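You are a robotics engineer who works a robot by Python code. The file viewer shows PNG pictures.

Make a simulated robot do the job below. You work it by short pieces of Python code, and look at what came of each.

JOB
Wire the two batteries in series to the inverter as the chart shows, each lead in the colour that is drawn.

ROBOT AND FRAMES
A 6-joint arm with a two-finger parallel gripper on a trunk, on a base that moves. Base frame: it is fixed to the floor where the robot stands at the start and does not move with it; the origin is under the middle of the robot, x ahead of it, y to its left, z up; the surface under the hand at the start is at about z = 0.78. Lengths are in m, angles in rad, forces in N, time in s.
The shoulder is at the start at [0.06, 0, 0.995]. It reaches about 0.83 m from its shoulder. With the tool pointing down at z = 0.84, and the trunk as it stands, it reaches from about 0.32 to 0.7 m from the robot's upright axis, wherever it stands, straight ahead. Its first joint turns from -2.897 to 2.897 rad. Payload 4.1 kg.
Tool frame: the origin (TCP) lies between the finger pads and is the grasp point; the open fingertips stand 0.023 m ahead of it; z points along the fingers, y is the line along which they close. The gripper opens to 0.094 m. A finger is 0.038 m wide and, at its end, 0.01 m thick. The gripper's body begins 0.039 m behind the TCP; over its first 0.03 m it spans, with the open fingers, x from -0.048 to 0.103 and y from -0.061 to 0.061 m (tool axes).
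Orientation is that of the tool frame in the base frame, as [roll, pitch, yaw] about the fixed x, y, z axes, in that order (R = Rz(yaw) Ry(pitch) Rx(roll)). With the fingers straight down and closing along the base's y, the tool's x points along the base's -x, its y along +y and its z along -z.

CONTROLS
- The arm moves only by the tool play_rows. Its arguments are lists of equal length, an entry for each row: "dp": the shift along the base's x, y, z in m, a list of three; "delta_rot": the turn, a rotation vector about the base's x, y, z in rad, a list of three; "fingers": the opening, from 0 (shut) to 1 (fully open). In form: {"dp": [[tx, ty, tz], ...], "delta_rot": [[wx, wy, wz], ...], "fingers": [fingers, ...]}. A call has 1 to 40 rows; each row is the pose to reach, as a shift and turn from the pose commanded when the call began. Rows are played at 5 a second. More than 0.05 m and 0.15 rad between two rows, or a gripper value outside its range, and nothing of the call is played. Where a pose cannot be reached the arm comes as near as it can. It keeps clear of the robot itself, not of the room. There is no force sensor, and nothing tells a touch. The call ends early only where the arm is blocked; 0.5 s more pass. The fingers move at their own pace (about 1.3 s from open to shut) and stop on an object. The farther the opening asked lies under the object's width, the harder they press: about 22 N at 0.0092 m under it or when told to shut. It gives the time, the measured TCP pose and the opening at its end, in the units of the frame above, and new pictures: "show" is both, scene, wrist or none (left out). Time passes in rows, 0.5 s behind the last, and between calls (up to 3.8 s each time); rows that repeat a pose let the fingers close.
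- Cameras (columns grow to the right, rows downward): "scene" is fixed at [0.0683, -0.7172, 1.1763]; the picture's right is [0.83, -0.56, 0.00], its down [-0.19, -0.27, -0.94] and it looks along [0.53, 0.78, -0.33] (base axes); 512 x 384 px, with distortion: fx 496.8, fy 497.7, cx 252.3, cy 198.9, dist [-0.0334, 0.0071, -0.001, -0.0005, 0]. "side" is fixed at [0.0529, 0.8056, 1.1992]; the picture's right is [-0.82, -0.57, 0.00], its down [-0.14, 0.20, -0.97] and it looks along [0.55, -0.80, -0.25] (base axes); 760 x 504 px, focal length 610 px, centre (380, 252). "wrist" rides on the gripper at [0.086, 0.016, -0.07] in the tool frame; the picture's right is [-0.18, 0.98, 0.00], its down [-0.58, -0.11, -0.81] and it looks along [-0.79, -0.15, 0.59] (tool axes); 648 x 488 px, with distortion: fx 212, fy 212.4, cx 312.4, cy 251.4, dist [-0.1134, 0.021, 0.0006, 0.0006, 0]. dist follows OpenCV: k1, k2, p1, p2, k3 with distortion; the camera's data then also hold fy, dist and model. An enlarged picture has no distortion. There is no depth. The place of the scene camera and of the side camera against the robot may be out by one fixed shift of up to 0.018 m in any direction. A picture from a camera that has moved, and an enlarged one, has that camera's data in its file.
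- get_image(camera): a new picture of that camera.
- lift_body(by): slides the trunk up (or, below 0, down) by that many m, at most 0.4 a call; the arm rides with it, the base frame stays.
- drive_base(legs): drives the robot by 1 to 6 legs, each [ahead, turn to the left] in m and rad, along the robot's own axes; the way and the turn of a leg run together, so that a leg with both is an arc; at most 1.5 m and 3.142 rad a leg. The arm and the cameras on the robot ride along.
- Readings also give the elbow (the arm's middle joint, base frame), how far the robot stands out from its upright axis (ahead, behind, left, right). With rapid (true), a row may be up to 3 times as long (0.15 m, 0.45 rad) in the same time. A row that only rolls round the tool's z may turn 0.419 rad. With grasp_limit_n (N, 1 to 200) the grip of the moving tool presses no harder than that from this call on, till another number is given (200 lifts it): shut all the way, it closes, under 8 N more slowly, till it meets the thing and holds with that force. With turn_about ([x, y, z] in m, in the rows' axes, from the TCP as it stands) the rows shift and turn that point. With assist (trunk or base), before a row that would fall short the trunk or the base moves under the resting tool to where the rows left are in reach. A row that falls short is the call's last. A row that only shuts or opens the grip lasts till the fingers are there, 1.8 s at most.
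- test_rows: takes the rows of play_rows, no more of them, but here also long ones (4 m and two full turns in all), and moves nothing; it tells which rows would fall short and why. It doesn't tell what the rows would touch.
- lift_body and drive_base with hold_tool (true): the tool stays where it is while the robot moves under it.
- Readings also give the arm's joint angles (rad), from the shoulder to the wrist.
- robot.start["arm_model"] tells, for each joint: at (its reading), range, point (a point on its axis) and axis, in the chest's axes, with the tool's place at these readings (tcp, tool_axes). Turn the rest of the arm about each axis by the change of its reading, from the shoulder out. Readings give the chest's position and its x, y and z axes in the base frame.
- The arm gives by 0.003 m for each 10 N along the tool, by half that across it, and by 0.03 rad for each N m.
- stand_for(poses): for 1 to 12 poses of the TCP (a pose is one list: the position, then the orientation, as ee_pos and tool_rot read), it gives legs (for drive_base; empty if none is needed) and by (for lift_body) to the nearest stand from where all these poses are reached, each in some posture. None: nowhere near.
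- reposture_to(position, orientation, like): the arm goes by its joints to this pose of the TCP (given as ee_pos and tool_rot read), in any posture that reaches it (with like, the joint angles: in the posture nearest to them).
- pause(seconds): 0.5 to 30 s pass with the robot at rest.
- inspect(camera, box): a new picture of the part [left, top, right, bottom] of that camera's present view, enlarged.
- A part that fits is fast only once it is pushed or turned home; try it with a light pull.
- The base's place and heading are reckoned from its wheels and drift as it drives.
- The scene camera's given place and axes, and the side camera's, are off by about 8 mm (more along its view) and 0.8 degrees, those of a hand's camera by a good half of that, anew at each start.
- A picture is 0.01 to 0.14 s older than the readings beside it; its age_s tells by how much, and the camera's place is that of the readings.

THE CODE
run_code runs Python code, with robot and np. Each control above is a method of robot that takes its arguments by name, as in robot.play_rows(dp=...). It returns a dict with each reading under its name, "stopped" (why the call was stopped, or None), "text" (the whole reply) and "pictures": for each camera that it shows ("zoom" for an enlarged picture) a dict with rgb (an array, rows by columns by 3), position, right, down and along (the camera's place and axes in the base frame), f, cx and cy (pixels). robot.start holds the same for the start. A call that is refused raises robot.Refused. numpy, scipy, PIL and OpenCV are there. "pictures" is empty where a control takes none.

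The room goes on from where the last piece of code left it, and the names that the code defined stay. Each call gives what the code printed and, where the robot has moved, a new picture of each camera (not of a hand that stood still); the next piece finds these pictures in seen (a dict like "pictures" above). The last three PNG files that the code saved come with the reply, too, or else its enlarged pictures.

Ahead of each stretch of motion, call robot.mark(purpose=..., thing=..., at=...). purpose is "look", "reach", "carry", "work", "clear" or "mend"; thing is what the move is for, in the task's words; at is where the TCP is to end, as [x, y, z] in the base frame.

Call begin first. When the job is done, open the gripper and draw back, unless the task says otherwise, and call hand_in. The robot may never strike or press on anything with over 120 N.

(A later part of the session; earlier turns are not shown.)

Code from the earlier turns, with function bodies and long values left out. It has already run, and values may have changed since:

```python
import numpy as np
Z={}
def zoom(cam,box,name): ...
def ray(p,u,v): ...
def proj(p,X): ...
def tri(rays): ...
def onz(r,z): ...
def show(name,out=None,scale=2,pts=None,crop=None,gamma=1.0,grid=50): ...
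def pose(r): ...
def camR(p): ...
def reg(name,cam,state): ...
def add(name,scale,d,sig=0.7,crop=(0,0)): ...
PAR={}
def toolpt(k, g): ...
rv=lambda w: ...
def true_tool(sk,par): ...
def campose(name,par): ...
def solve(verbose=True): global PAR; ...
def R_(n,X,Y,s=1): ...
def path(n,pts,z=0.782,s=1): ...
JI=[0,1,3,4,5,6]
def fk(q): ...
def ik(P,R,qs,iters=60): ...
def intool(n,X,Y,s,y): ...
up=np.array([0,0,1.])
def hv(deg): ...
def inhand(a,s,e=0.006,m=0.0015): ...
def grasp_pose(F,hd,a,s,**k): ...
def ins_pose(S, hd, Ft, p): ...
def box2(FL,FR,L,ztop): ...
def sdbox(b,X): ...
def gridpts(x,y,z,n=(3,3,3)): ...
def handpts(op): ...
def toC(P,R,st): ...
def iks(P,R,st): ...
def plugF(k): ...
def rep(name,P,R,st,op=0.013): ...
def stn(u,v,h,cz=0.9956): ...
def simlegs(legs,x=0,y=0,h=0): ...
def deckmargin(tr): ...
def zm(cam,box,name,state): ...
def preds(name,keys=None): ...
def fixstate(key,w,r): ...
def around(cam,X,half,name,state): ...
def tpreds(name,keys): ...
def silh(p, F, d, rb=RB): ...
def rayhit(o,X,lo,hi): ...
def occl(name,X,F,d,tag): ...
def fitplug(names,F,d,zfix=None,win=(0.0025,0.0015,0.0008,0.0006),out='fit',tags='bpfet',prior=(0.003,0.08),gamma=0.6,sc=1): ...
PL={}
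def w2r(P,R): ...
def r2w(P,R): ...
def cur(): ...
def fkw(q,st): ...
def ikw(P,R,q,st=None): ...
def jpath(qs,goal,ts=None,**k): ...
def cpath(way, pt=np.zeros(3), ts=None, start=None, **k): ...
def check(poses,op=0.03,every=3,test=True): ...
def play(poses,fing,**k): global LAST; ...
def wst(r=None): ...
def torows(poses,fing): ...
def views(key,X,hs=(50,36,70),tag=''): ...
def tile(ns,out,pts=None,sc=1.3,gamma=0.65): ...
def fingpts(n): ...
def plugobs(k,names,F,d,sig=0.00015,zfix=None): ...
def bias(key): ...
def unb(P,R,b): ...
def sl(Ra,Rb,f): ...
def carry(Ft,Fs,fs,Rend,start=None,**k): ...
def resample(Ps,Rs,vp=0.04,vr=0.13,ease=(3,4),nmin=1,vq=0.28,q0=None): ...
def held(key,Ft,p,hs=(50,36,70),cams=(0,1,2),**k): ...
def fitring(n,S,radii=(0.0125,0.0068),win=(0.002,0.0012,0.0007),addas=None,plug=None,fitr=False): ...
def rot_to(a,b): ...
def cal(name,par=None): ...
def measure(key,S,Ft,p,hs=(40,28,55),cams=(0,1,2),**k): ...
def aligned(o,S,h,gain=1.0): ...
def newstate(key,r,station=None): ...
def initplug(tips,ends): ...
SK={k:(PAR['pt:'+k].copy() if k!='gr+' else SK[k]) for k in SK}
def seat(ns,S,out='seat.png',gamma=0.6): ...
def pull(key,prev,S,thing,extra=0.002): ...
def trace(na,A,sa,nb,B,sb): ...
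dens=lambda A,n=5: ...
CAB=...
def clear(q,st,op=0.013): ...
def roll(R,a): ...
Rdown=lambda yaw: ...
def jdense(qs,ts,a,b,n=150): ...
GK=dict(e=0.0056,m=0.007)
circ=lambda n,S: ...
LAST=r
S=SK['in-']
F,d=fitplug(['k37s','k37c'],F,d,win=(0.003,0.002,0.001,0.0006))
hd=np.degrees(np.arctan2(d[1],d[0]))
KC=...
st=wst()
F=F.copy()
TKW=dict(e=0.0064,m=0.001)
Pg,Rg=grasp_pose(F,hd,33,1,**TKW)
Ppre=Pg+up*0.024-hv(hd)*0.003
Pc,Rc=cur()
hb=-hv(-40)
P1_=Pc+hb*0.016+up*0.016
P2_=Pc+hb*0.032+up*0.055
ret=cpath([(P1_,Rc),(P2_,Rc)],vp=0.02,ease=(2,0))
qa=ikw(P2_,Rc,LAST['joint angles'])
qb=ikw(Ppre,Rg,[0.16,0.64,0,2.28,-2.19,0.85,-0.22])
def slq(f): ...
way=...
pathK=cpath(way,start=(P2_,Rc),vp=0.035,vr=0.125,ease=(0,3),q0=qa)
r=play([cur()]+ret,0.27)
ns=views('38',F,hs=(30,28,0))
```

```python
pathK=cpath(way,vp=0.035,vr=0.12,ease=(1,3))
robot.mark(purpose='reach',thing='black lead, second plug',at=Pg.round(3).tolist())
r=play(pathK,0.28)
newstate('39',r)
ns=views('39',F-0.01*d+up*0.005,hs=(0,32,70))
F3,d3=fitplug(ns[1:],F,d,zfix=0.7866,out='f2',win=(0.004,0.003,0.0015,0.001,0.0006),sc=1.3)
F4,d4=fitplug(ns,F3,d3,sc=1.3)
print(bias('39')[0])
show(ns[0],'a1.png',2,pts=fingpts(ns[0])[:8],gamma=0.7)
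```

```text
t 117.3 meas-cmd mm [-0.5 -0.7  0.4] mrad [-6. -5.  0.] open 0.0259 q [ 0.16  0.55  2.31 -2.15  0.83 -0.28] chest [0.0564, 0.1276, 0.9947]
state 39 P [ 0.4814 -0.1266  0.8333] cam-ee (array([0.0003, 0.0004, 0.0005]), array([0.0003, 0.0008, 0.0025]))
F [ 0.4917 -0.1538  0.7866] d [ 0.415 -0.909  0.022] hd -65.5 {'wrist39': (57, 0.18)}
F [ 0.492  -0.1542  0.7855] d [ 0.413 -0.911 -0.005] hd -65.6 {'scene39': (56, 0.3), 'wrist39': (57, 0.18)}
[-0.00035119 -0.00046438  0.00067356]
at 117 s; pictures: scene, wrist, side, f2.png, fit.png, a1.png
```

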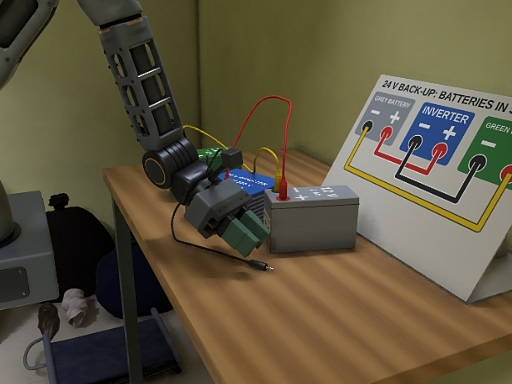

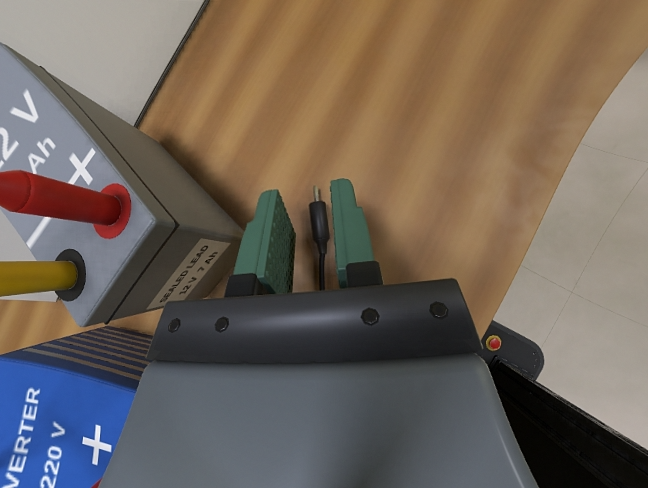

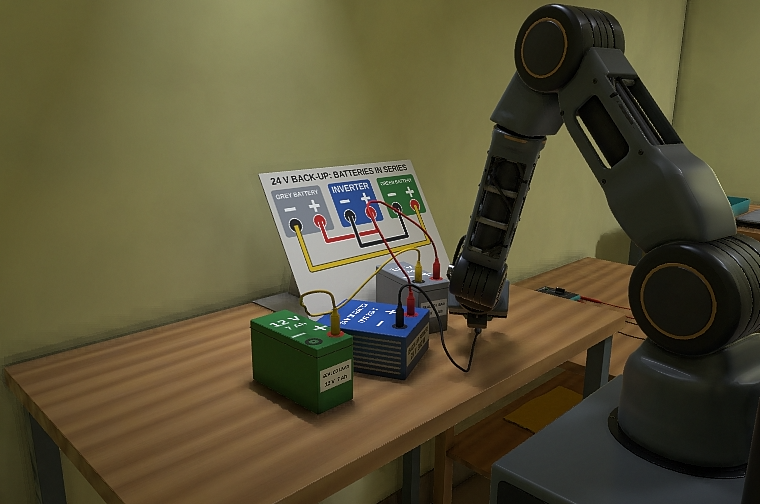

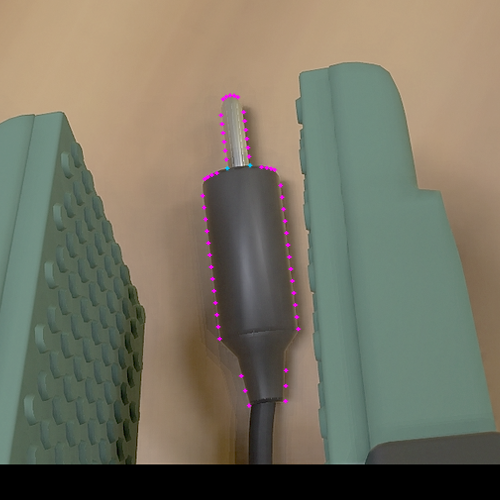

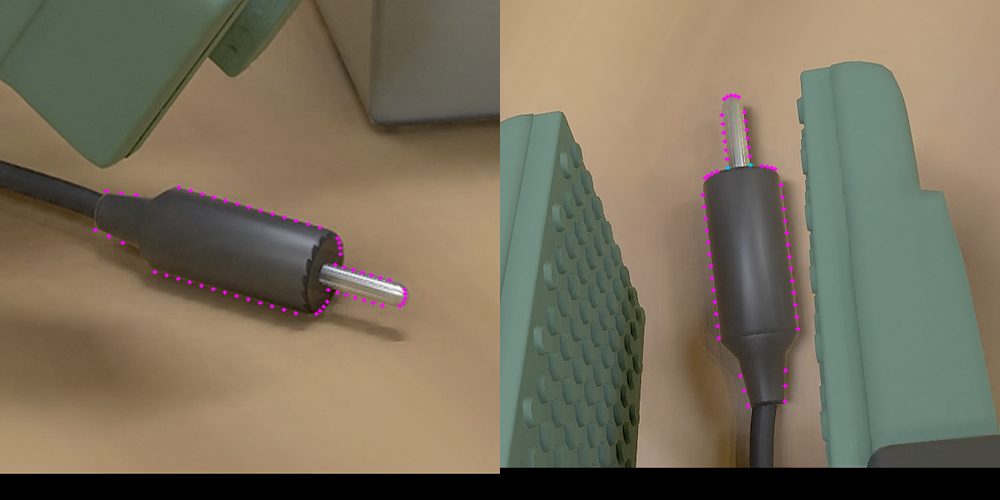

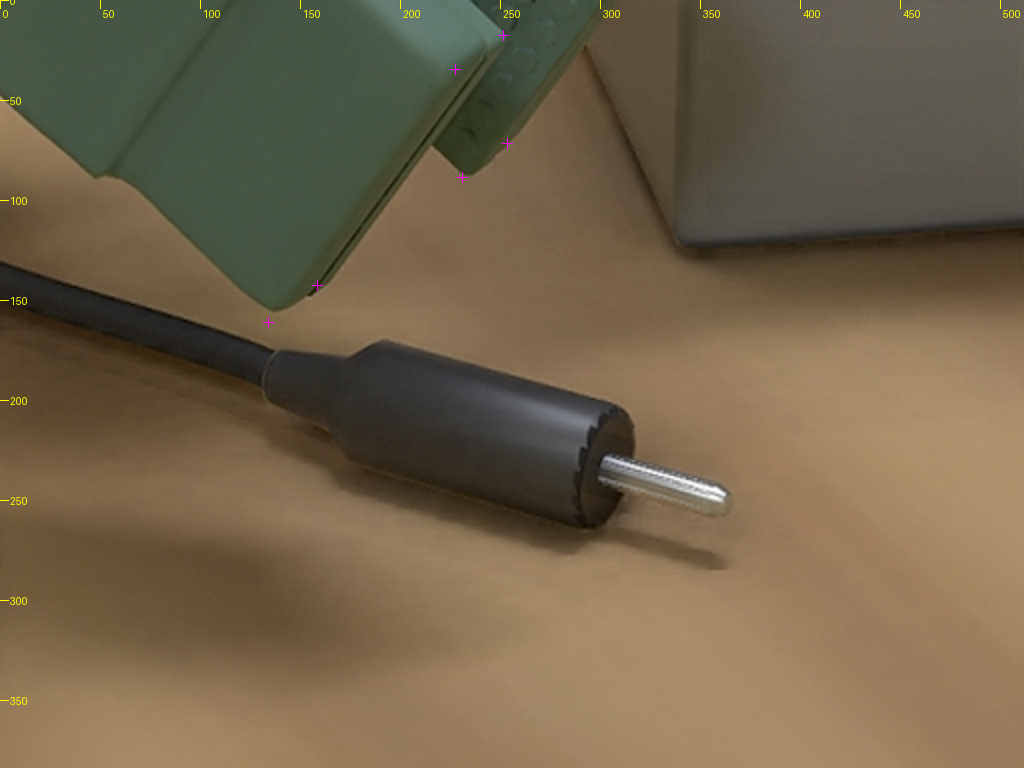

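```python
F=np.array([0.4918,-0.154,0.7862]);hd=-65.6
Pg,Rg=grasp_pose(F,hd,33,1,**TKW)
b=bias('39'); b=(b[0]*0.9,np.eye(3)); tgt=unb(Pg,Rg,b)
r=play(cpath([(tgt[0]+up*0.010,tgt[1]),tgt],vp=0.008,ease=(1,3)),0.25)
r=play([cur()],0.0)
newstate('40',r)
o=held('40',*inhand(33,1,**TKW),cams=(1,2),prior=(0.001,0.02),sc=1.3)
Ft,pt_=o[0]*[1,0,1],o[1]*[1,0,1]
S=SK['gr-']; Pi,Ri=ins_pose(S,-45,Ft,pt_)
qa=np.array(LAST['joint angles']); qb=ikw(Pi+up*0.022,Ri,[-0.7,0.33,0,2.02,-0.84,0.79,1.93]); print(qa.round(2),qb.round(2))
Fc=cur()[0]+cur()[1]@Ft; R0_=cur()[1]
def Rq(f):
    R=fkw(qa+(qb-qa)*f,wst())[1]; return R
Fs=[Fc+[-0.002,0.003,0.028],(0.47,-0.115,0.875),(0.44,-0.02,0.935),(0.44,0.10,0.945),(0.48,0.205,0.935),(0.53,0.24,0.918),S+up*0.022]
Rs_=[R0_,Rq(0.1),Rq(0.33),Rq(0.62),Rq(0.88),sl(Rq(0.9),Ri,0.85),Ri]
CAB.pop('kcab',None); CAB['kcab']=dens(np.vstack([SK['in-']+up*0.039,SK['in-']+[-0.005,-0.008,0.058],[0.49,0.05,0.895]]),5)
path9=cpath([(np.array(X)-R@Ft,R) for X,R in zip(Fs,Rs_)],pt=Ft,vp=0.03,vr=0.118)
print(len(path9));_=check(path9,op=0.013,every=2)
rows=torows(path9,0); print(np.linalg.norm(np.diff(rows['delta_rot'],axis=0),axis=1).max())
```

```text
t 118.7 meas-cmd mm [-0.   0.6  0.7] mrad [-4.  0. -3.] open 0.0235 q [ 0.17  0.64  2.28 -2.21  0.85 -0.22] chest [0.0565, 0.1276, 0.9948]
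t 119.5 meas-cmd mm [-0.1  1.1  0.6] mrad [-3. -1. -3.] open 0.0111 q [ 0.17  0.64  2.28 -2.21  0.85 -0.22] chest [0.0554, 0.1283, 0.9932]
state 40 P [ 0.4822 -0.1278  0.808 ] cam-ee (array([ 0.0005, -0.0007, -0.0005]), array([0.001 , 0.0003, 0.0017]))
F [ 0.4922 -0.1536  0.7855] d [ 0.41  -0.912 -0.032] hd -65.8 {'scene40': (37, 0.19), 'wrist40': (22, 0.09)}
in hand [-0.0019  0.0003  0.0386] [0.516 0.001 0.857] a 31.0 C2 margin 0.0026
[ 0.17  0.64  0.    2.28 -2.21  0.85 -0.22] [-0.68  0.31  0.    1.99 -0.74  0.82  1.81]
30
0 [ 0.479 -0.125  0.815] [ 0.17  0.61  2.29 -2.2   0.83 -0.24]  [(0.006, 'fing', 'table'), (0.022, 'body', 'table')]
2 [ 0.475 -0.118  0.851] [ 0.15  0.48  2.34 -2.11  0.8  -0.28]  [(0.035, 'body', 'inv'), (0.038, 'fing', 'grey')]
4 [ 0.457 -0.087  0.897] [ 0.06  0.28  2.43 -1.92  0.8  -0.19]  [(0.046, 'body', 'kcab'), (0.055, 'body', 'rplug')]
6 [ 0.444 -0.057  0.924] [-0.03  0.14  2.49 -1.75  0.81 -0.09]  [(0.054, 'body', 'kcab'), (0.067, 'body', 'rplug')]
8 [ 0.431 -0.024  0.947] [-0.14  0.02  2.53 -1.56  0.85  0.03]  [(0.069, 'body', 'kcab'), (0.084, 'fing', 'kcab')]
10 [0.426 0.011 0.958] [-0.27 -0.03  2.53 -1.41  0.92  0.2 ]  [(0.073, 'fing', 'kcab'), (0.086, 'body', 'kcab')]
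12 [0.426 0.042 0.963] [-0.38 -0.05  2.51 -1.27  0.96  0.37]  [(0.061, 'fing', 'kcab'), (0.088, 'fing', 'kplug')]
14 [0.426 0.075 0.967] [-0.48 -0.06  2.48 -1.16  1.    0.58]  [(0.066, 'fing', 'kcab'), (0.082, 'fing', 'kplug')]
16 [0.425 0.107 0.97 ] [-0.57 -0.05  2.44 -1.07  1.04  0.8 ]  [(0.083, 'fing', 'kcab'), (0.09, 'fing', 'kplug')]
18 [0.426 0.139 0.971] [-0.65 -0.04  2.4  -0.99  1.06  1.02]  [(0.1, 'fing', 'kcab'), (0.103, 'body', 'ycab')]
20 [0.435 0.172 0.97 ] [-0.71  0.    2.33 -0.9   1.05  1.22]  [(0.083, 'fing', 'ycab'), (0.084, 'fing', 'yplug')]
22 [0.451 0.203 0.968] [-0.74  0.06  2.24 -0.84  1.02  1.42]  [(0.063, 'fing', 'ycab'), (0.066, 'fing', 'yplug')]
24 [0.471 0.231 0.964] [-0.75  0.12  2.16 -0.79  0.97  1.61]  [(0.052, 'fing', 'ycab'), (0.055, 'fing', 'yplug')]
26 [0.509 0.255 0.953] [-0.73  0.23  2.03 -0.73  0.91  1.74]  [(0.037, 'fing', 'ycab'), (0.04, 'fing', 'yplug')]
28 [0.528 0.254 0.933] [-0.69  0.3   1.99 -0.74  0.84  1.8 ]  [(0.02, 'fing', 'yplug'), (0.022, 'fing', 'ycab')]
29 [0.531 0.253 0.928] [-0.68  0.31  1.99 -0.74  0.82  1.81]  [(0.016, 'fing', 'yplug'), (0.02, 'fing', 'ycab')]
every row is in reach
0.12522265969064872
at 120 s; pictures: scene, wrist, side, fit.png
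```

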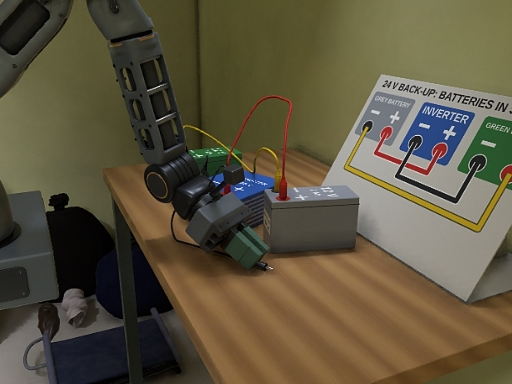

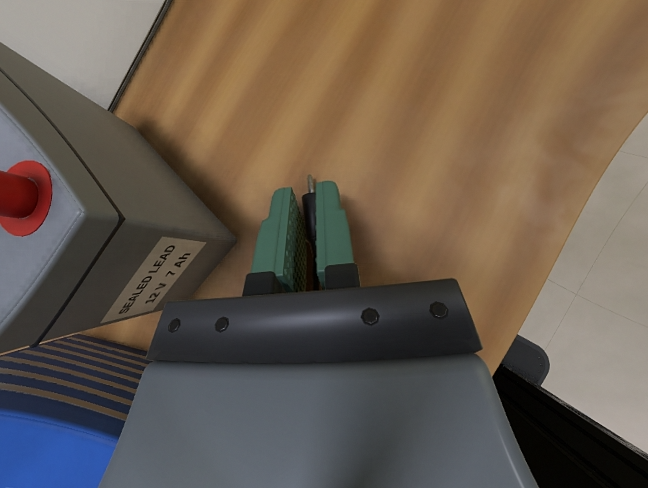

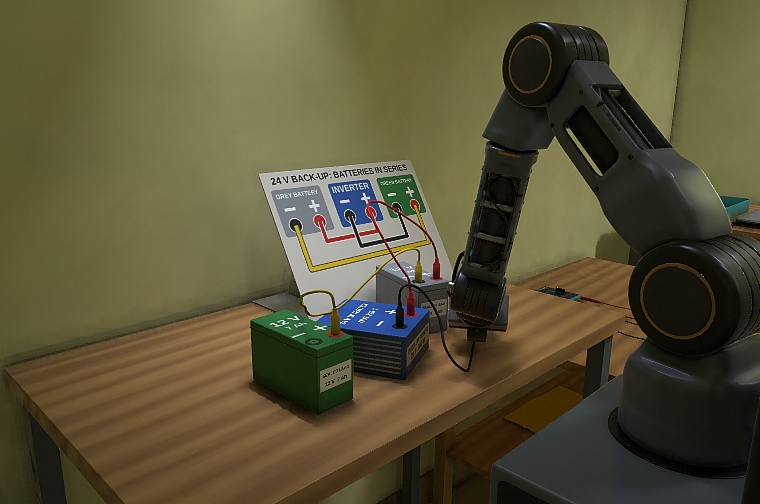

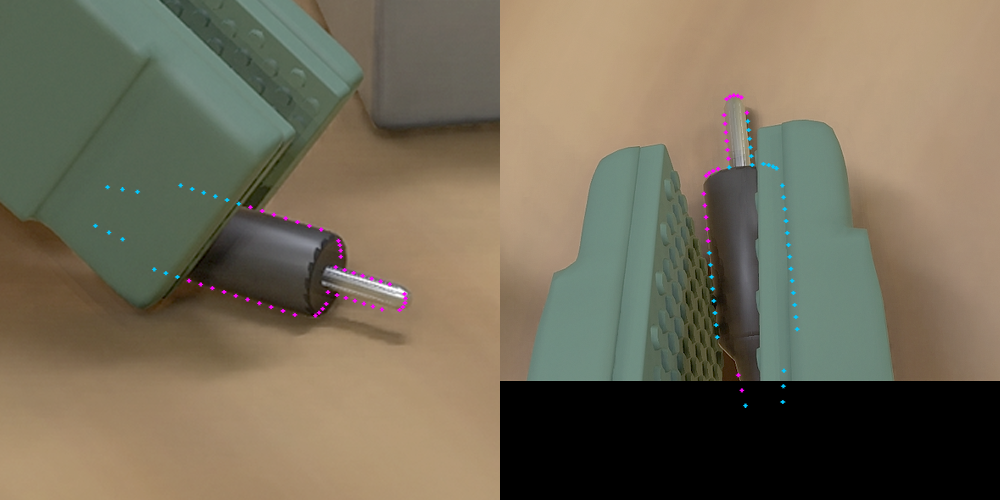

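```python
pt_=np.array([np.sin(np.radians(32.5)),0,np.cos(np.radians(32.5))]); Ft=np.array([-0.0017,0,0.0386])
Pi,Ri=ins_pose(S,-45,Ft,pt_); Rs_[-1]=Ri
Fs=[Fc+[-0.002,0.003,0.028],(0.475,-0.118,0.88),(0.455,-0.025,0.945),(0.452,0.10,0.955),(0.485,0.205,0.94),(0.53,0.24,0.918),S+up*0.022]
path9=cpath([(np.array(X)-R@Ft,R) for X,R in zip(Fs,Rs_)],pt=Ft,vp=0.03,vr=0.118)
_=check(path9,op=0.013,every=5)
robot.mark(purpose='carry',thing='black lead, second plug to green battery -',at=Pi.round(3).tolist())
r=play(path9[:23],0.0)
```

```text
0 [ 0.479 -0.125  0.815] [ 0.17  0.61  2.29 -2.2   0.84 -0.24]  [(0.006, 'fing', 'table'), (0.021, 'body', 'table')]
5 [ 0.459 -0.079  0.914] [ 0.04  0.22  2.43 -1.84  0.79 -0.19]  [(0.051, 'body', 'kcab'), (0.055, 'body', 'rplug')]
10 [0.441 0.    0.967] [-0.23 -0.01  2.48 -1.42  0.91  0.11]  [(0.075, 'fing', 'kcab'), (0.08, 'body', 'kcab')]
15 [0.438 0.08  0.978] [-0.48 -0.05  2.42 -1.13  1.02  0.58]  [(0.068, 'fing', 'kcab'), (0.079, 'fing', 'kplug')]
20 [0.442 0.16  0.98 ] [-0.67 -0.01  2.31 -0.92  1.07  1.1 ]  [(0.083, 'fing', 'ycab'), (0.088, 'fing', 'yplug')]
25 [0.477 0.233 0.968] [-0.75  0.13  2.14 -0.78  0.98  1.6 ]  [(0.05, 'fing', 'ycab'), (0.056, 'fing', 'yplug')]
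30 [0.53  0.253 0.928] [-0.69  0.32  2.   -0.78  0.83  1.85]  [(0.016, 'fing', 'yplug'), (0.02, 'fing', 'ycab')]
every row is in reach
t 124.6 meas-cmd mm [-1.3 -0.6 -0.5] mrad [ 1.  0. -6.] open 0.011 q [-0.72  0.04  2.25 -0.84  1.05  1.31] chest [0.0555, 0.128, 0.9932]
at 125 s; pictures: scene, wrist, side
```

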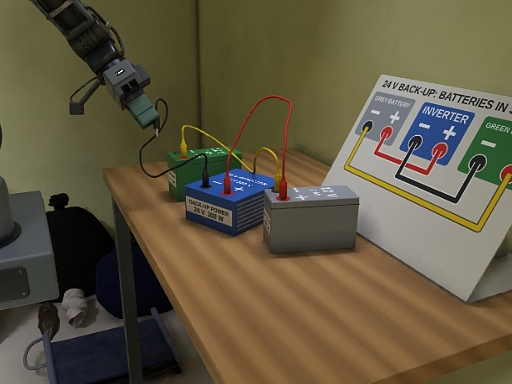

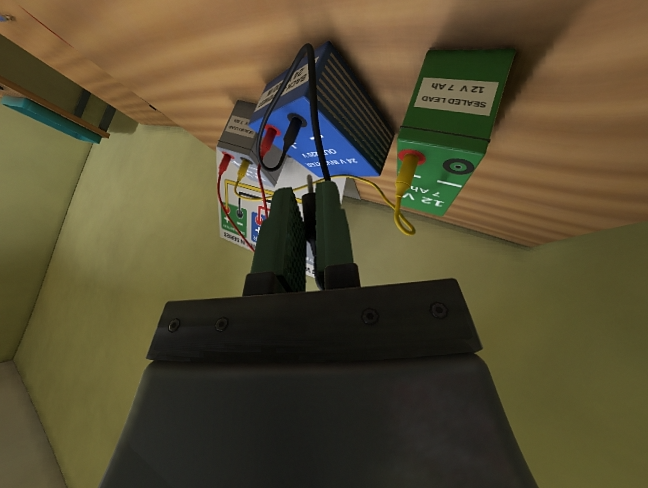

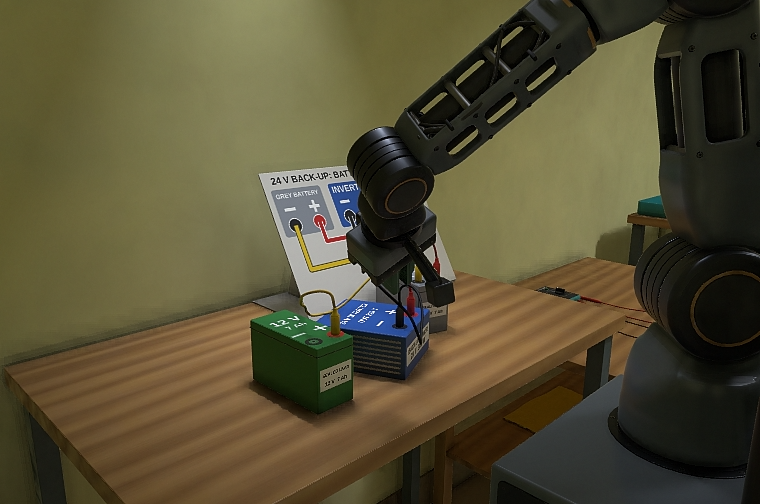

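```python
newstate('41',r)
zm('scene',[110,85,240,183],'c41','41'); zm('side',[340,250,470,336],'s41','41'); zm('wrist',[230,20,480,250],'w41','41')
show('c41','a1.png',2,gamma=0.6); show('s41','a2.png',1.4,gamma=0.5); show('w41','a3.png',1.6,gamma=0.6)
```

```text
state 41 P [0.4548 0.1882 0.9767] cam-ee (array([0.0011, 0.0005, 0.0011]), array([-0.0025, -0.0002, -0.0021]))
at 125 s; pictures: a1.png, a2.png, a3.png
```

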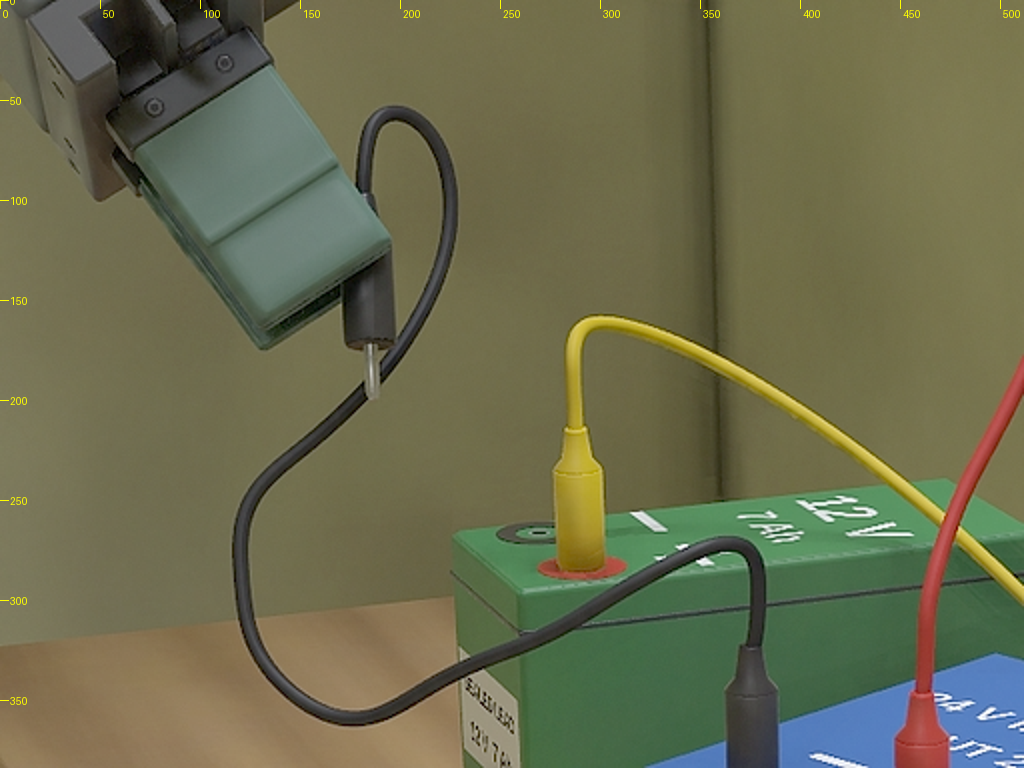

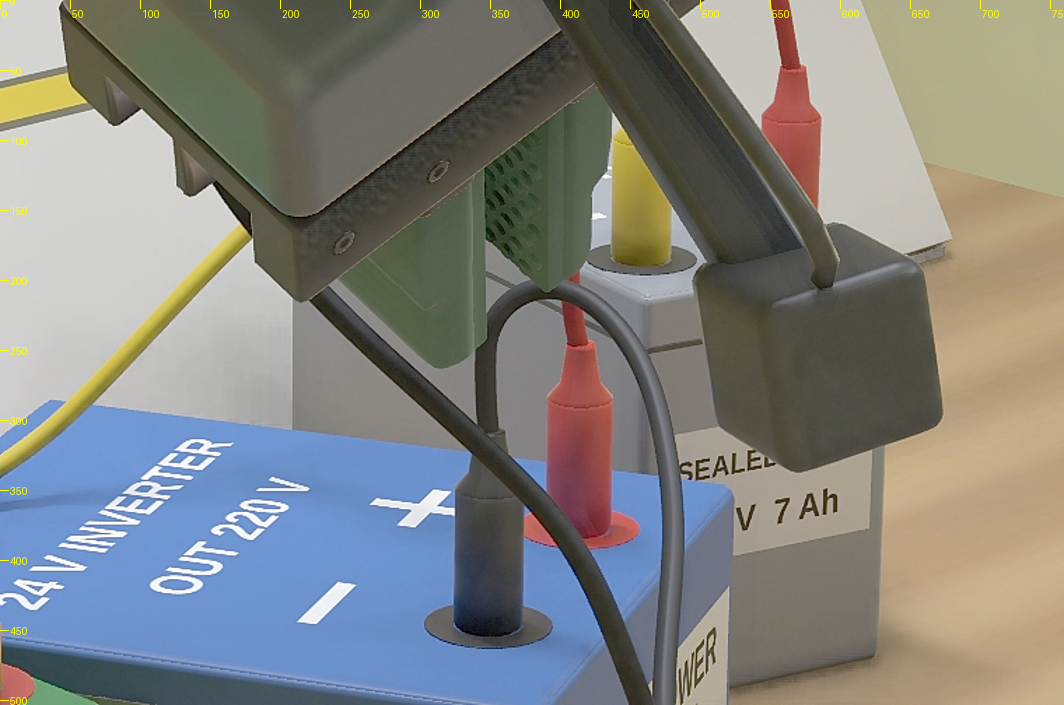

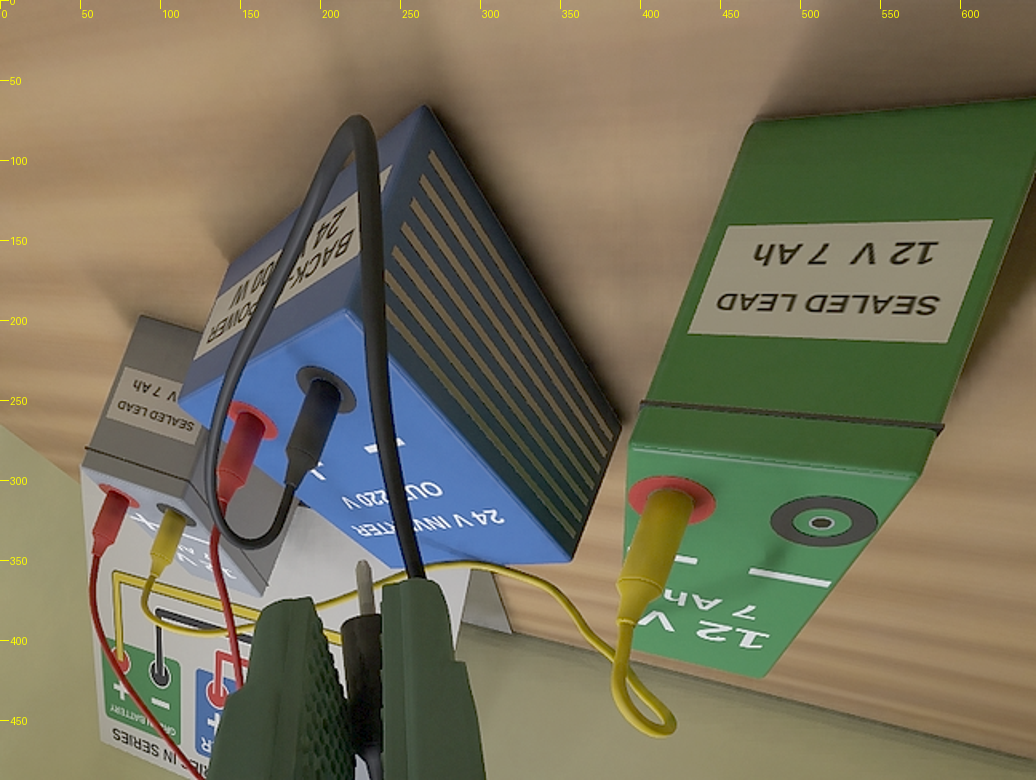

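```python
A=[(400,350),(350,410),(270,475),(243,560),(262,655),(350,718),(450,675),(560,625),(650,572),(730,543)]
sideB=[(215,185),(250,232),(320,297),(400,372),(490,452),(570,540),(620,650),(640,704)]
wristB=[(415,580),(400,520),(388,460),(378,350),(372,230),(366,140),(357,118),(335,160),(290,270),(240,380),(215,450),(222,520),(255,545)]
K1=trace('c41',A[:4]+[(445,260)],2,'s41',sideB,1.4); K2=trace('c41',A,2,'w41',wristB,1.6)
P,R=true_tool('41',PAR); Fp=P+R@Ft; print(Fp.round(3))
for K in(K1,K2):
    for X in K: e=X-Fp; print(X.round(3),'r %.3f az %.0f dz %.3f'%(np.hypot(*e[:2]),np.degrees(np.arctan2(e[1],e[0])),e[2]))
    print()
print('heading',np.degrees(np.arctan2(R[1,2],R[0,2])))
for h in(-75,-90,-105):
    P_,R__=ins_pose(S,h,Ft,pt_); s=iks(P_,R__,wst()); print(h,[q[JI].round(2).tolist() for q in s],clear(s[0],wst(),0.026)[:3])
```

```text
[0.467 0.17  0.948]
[0.48  0.177 0.944] r 0.015 az 31 dz -0.004
[0.464 0.174 0.932] r 0.005 az 117 dz -0.016
[0.442 0.175 0.918] r 0.025 az 167 dz -0.030
[0.432 0.171 0.899] r 0.035 az 178 dz -0.049
[0.497 0.186 0.964] r 0.035 az 28 dz 0.016

[0.475 0.173 0.94 ] r 0.009 az 19 dz -0.008
[0.45  0.142 0.94 ] r 0.033 az -121 dz -0.008
[0.431 0.149 0.925] r 0.041 az -150 dz -0.023
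[0.432 0.171 0.899] r 0.035 az 178 dz -0.049
[0.429 0.156 0.879] r 0.040 az -160 dz -0.069
[0.442 0.136 0.866] r 0.042 az -126 dz -0.082
[0.469 0.136 0.872] r 0.034 az -86 dz -0.076
[0.495 0.127 0.883] r 0.051 az -55 dz -0.066
[0.492 0.073 0.91 ] r 0.100 az -76 dz -0.038
[0.54  0.119 0.899] r 0.089 az -34 dz -0.049

heading -58.76524271786528
-75 [[-0.69, 0.52, 1.76, -0.62, 1.11, 2.18], [-0.69, 0.52, 1.76, 2.52, -1.11, -0.96]] [(0.004, 'fing', 'green'), (0.022, 'fing', 'yplug'), (0.031, 'fing', 'ycab')]
-90 [[-0.67, 0.59, 1.64, -0.52, 1.25, 2.32], [-0.67, 0.59, 1.64, 2.62, -1.25, -0.82]] [(0.007, 'fing', 'green'), (0.025, 'fing', 'yplug'), (0.034, 'fing', 'ycab')]
-105 [[-0.64, 0.66, 1.51, -0.42, 1.38, 2.46], [-0.64, 0.66, 1.51, 2.72, -1.38, -0.68]] [(0.007, 'fing', 'green'), (0.026, 'fing', 'yplug'), (0.035, 'fing', 'ycab')]
at 125 s; pictures: none, as the robot has not moved
```

```python
Pi,Ri=ins_pose(S,-95,Ft,pt_)
Pc,Rc=cur(); Fc=Pc+Rc@Ft
Fs=[Fc+[-0.006,0.008,0.04],np.array([0.465,0.205,1.015]),np.array([0.49,0.24,1.005])]
pathA=cpath([(X-R@Ft,R) for X,R in zip(Fs,[sl(Rc,Ri,0.2),sl(Rc,Ri,0.65),Ri])],pt=Ft,vp=0.022,vr=0.1,ease=(1,2))
_=check(pathA,op=0.013,every=3)
robot.mark(purpose='carry',thing='black lead, second plug to green battery -',at=Pi.round(3).tolist())
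r=play(pathA,0.0)
newstate('42',r)
zm('scene',[110,50,270,190],'c42','42'); show('c42','a1.png',1.6,gamma=0.6)
```

```text
0 [0.452 0.193 0.985] [-0.72  0.03  2.22 -0.83  1.08  1.33]  [(0.069, 'fing', 'ycab'), (0.077, 'fing', 'yplug')]
3 [0.451 0.204 1.022] [-0.75  0.03  2.09 -0.73  1.26  1.51]  [(0.093, 'fing', 'ycab'), (0.108, 'fing', 'yplug')]
6 [0.456 0.218 1.039] [-0.75  0.09  1.96 -0.65  1.39  1.73]  [(0.106, 'fing', 'ycab'), (0.119, 'fing', 'yplug')]
9 [0.464 0.234 1.045] [-0.75  0.16  1.85 -0.56  1.48  1.97]  [(0.109, 'fing', 'ycab'), (0.121, 'fing', 'yplug')]
12 [0.484 0.255 1.041] [-0.73  0.27  1.7  -0.48  1.54  2.22]  [(0.104, 'fing', 'ycab'), (0.116, 'fing', 'yplug')]
14 [0.492 0.262 1.037] [-0.72  0.31  1.65 -0.45  1.55  2.3 ]  [(0.101, 'fing', 'ycab'), (0.114, 'fing', 'yplug')]
every row is in reach
t 128.1 meas-cmd mm [-1.5 -0.3 -1.2] mrad [ 3. -1. -4.] open 0.011 q [-0.72  0.3   1.66 -0.44  1.54  2.31] chest [0.0556, 0.1282, 0.9932]
state 42 P [0.4936 0.2588 1.036 ] cam-ee (array([ 0.0011, -0.0002,  0.0013]), array([-0.0002,  0.002 ,  0.0006]))
at 128 s; pictures: scene, wrist, side, a1.png
```

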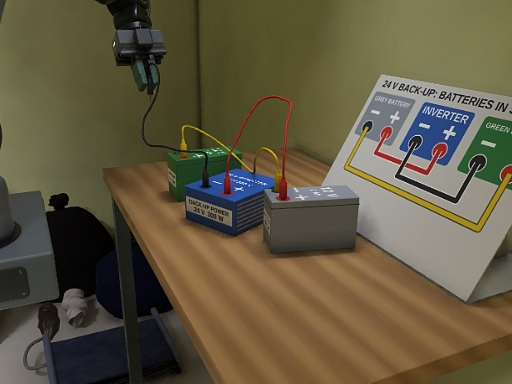

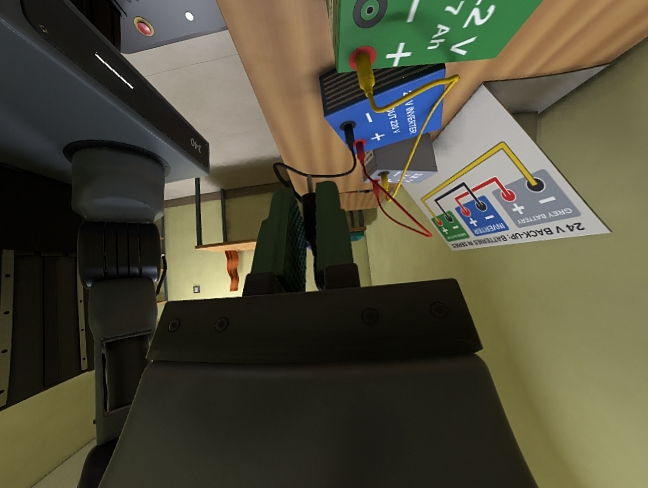

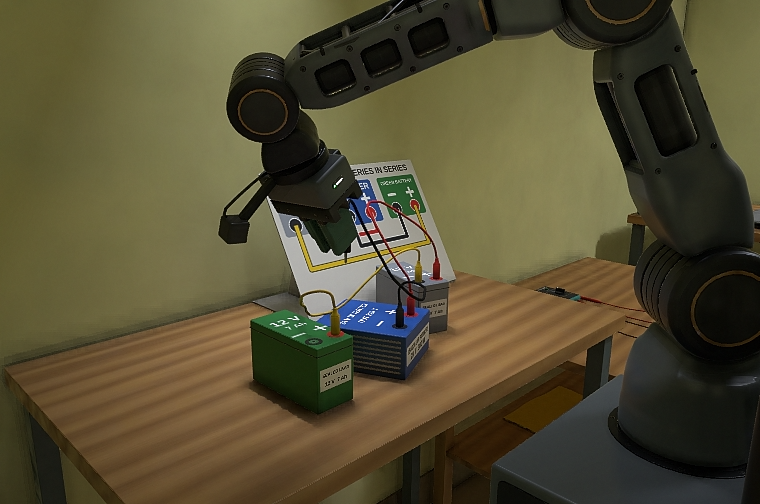

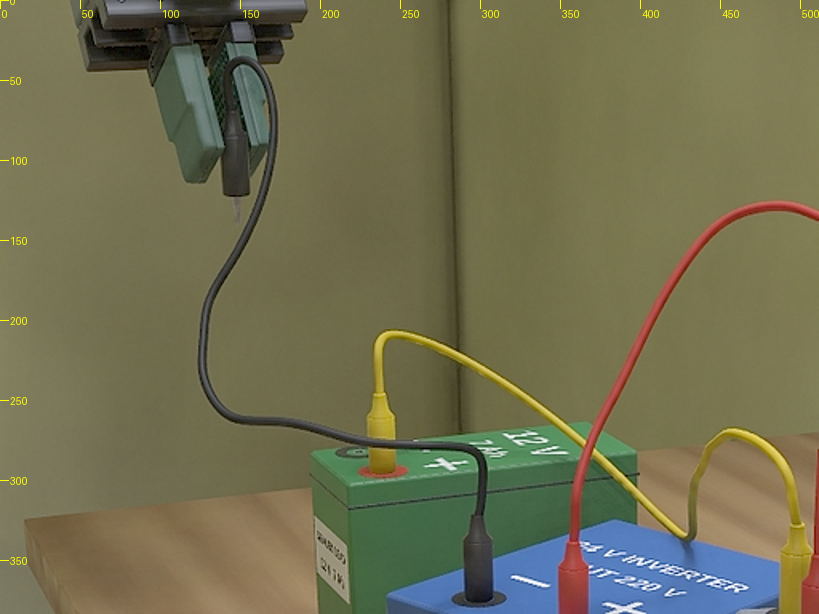

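```python
pathB=cpath([(np.array([0.525,0.243,0.955])-Ri@Ft,Ri),(np.array([0.543,0.2385,0.918])-Ri@Ft,Ri),(S+up*0.022-Ri@Ft,Ri)],pt=Ft,vp=0.02,ease=(1,3))
_=check(pathB,op=0.013,every=4)
r=play(pathB,0.0)
newstate('43',r)
o=measure('43',S,Ft,pt_,sc=1.6,win=(0.003,0.002,0.0012,0.0008,0.0006))
```

```text
0 [0.498 0.263 1.03 ] [-0.72  0.33  1.64 -0.45  1.53  2.3 ]  [(0.094, 'fing', 'ycab'), (0.108, 'fing', 'yplug')]
4 [0.537 0.263 0.97 ] [-0.68  0.5   1.57 -0.47  1.43  2.31]  [(0.044, 'fing', 'ycab'), (0.055, 'fing', 'yplug')]
8 [0.548 0.259 0.928] [-0.66  0.58  1.58 -0.48  1.34  2.34]  [(0.026, 'fing', 'green'), (0.026, 'fing', 'yplug')]
every row is in reach
t 130.3 meas-cmd mm [-1.2 -0.   0.4] mrad [ 0.  2. -4.] open 0.011 q [-0.66  0.58  1.59 -0.48  1.34  2.34] chest [0.0557, 0.1283, 0.9932]
state 43 P [0.5498 0.2557 0.9287] cam-ee (array([ 0.001 , -0.0014,  0.0011]), array([ 0.0026, -0.0019,  0.0037]))
ring side43  [0.5457 0.2376 0.874 ] 85 med px 0.25 
ring scene43  [0.5457 0.2363 0.874 ] 49 med px 0.33 
ring wrist43  [0.5443 0.2353 0.874 ] 87 med px 0.27 
F [0.5464 0.2365 0.8964] d [-0.005 -0.004 -1.   ] hd -140.6 {'side43': (23, 0.13), 'scene43': (47, 0.12), 'wrist43': (25, 0.11)}
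in hand [-0.0015  0.0013  0.0391] [ 0.532 -0.004  0.847] a 32.1 C2 margin 0.0028
tip - socket mm [ 0.5 -0.9  8.4] face [ 0.6 -0.8 22.4] tilt deg 0.4
   side43 offs [-0.  -0.1  0.1]
   scene43 offs [-0.2  0.2  0.2]
   wrist43 offs [ 1.2  0.2 -0.9]
at 130 s; pictures: scene, wrist, side, fit.png
```

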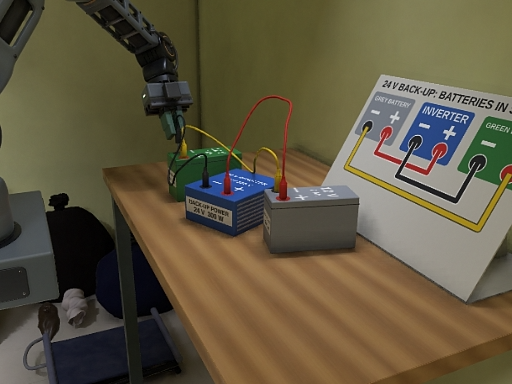

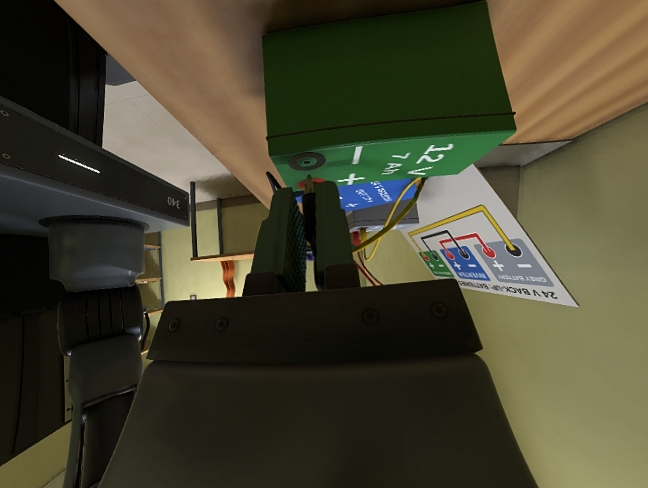

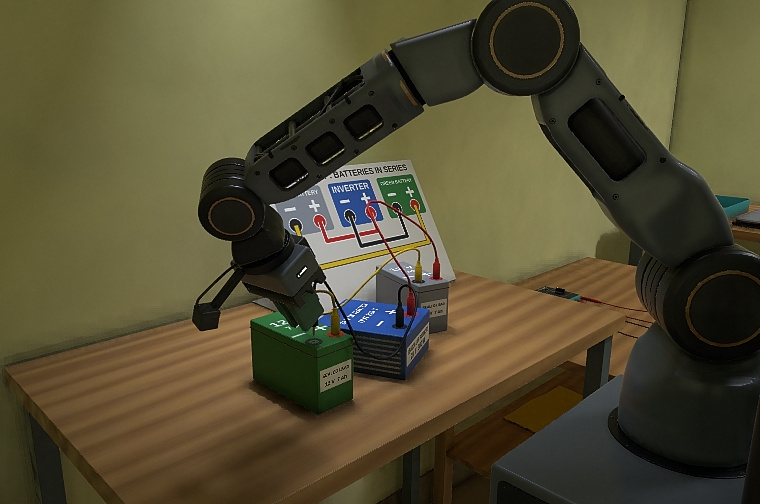

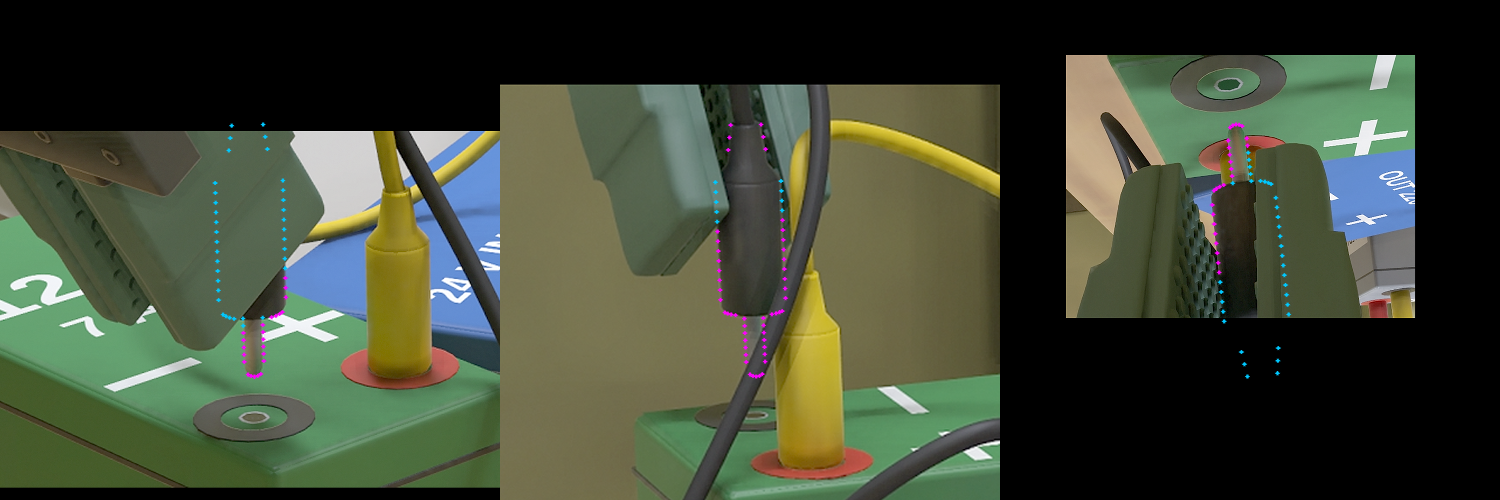

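```python
robot.mark(purpose='work',thing='press black plug into green battery -',at=Pi.round(3).tolist())
r=play([aligned(o,S,h,gain=0) for h in(0.0058,0.003,0.0008,-0.0015,-0.004,-0.006)],0.0)
newstate('44',r)
o2=measure('44',S,o[0],o[1],sc=1.2,tags='bft',prior=(0.002,0.02))
```

```text
t 131.7 meas-cmd mm [-0.8  0.3  1.9] mrad [ 1. -1.  0.] open 0.011 q [-0.66  0.6   1.6  -0.48  1.31  2.36] chest [0.0555, 0.1282, 0.9933]
state 44 P [0.5496 0.2574 0.9155] cam-ee (array([ 0.0007, -0.0003,  0.0008]), array([-0.0026,  0.0004,  0.    ]))
ring side44  [0.5459 0.2373 0.874 ] 78 med px 0.72 
ring scene44  [0.5459 0.2368 0.874 ] 47 med px 0.75 
ring wrist44  [0.5448 0.2368 0.874 ] 61 med px 0.76 
F [0.5461 0.2372 0.8838] d [ 0.     0.003 -1.   ] hd 87.4 {'side44': (7, 0.05), 'scene44': (30, 0.12), 'wrist44': (12, 0.22)}
in hand [-0.0025  0.0013  0.0392] [ 0.54  -0.001  0.842] a 32.7 C2 margin 0.0021
tip - socket mm [ 0.2 -0.  -4.3] face [ 0.2 -0.1  9.7] tilt deg 0.2
   side44 offs [-0. -0. -0.]
   scene44 offs [-0.1  0.1  0.1]
   wrist44 offs [ 1.  -0.1 -0.3]
at 132 s; pictures: scene, wrist, side, fit.png
```

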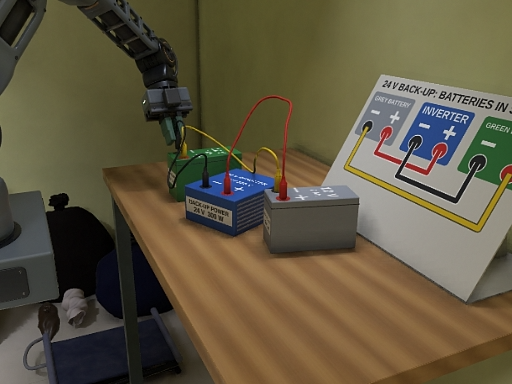

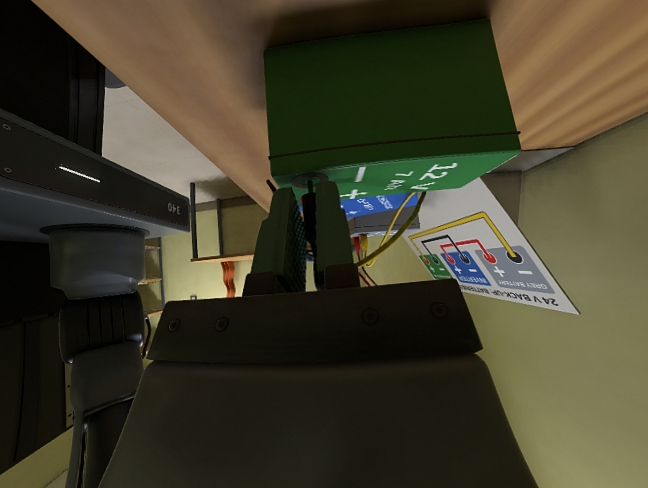

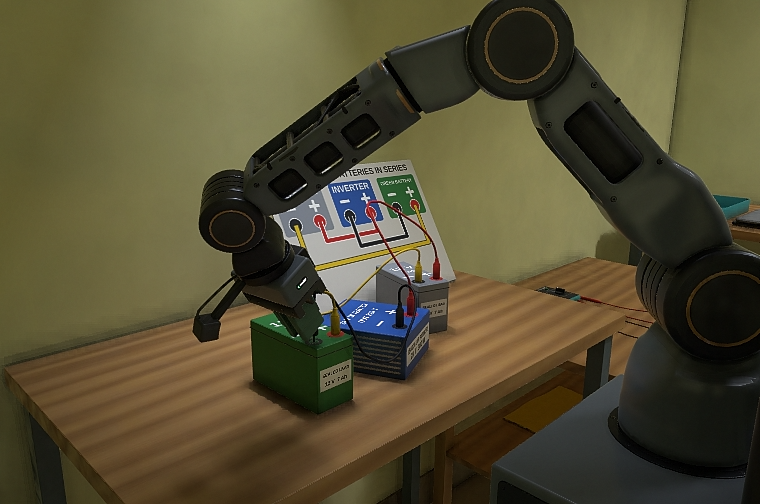

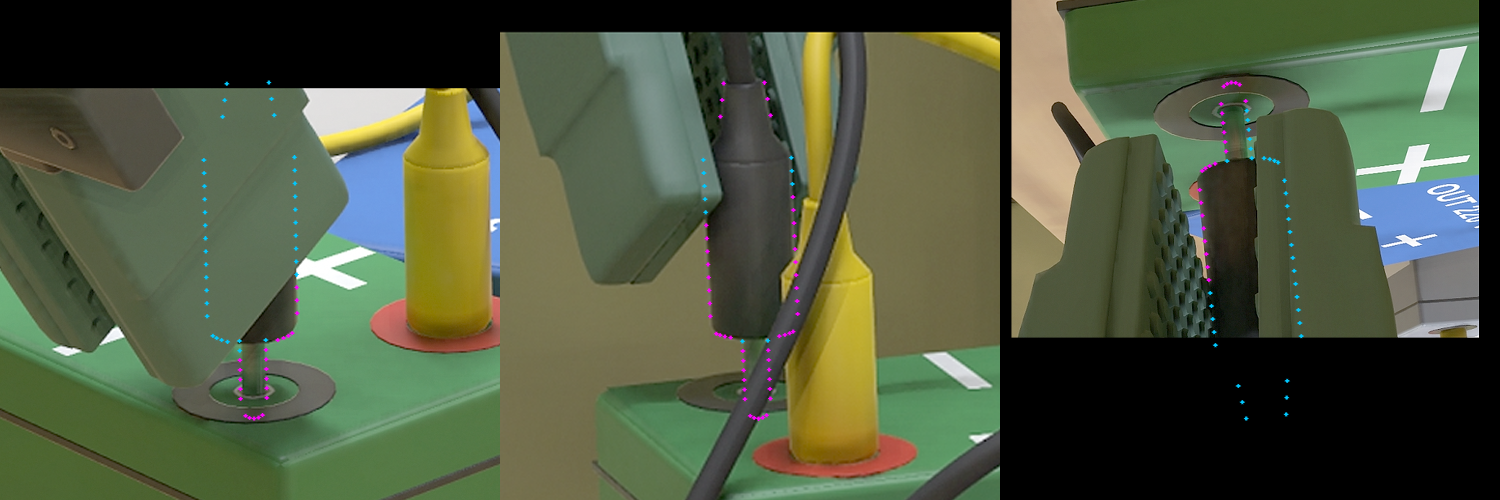

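```python
r=play([aligned(o,S,h,gain=0) for h in(-0.009,-0.012,-0.015,-0.0178,-0.0192)],0.0)
newstate('45',r)
views('45',S+up*0.017,hs=(40,28,0)); seat(['side45','scene45'],S)
```

```text
t 132.9 meas-cmd mm [-0.7  0.5  4.6] mrad [-7. -1.  1.] open 0.011 q [-0.67  0.62  1.6  -0.49  1.3   2.38] chest [0.055, 0.128, 0.9934]
state 45 P [0.549  0.2576 0.9053] cam-ee (array([-0.0005, -0.0005,  0.0014]), array([ 0.0003, -0.0004, -0.0011]))
at 133 s; pictures: scene, wrist, side, seat.png
```

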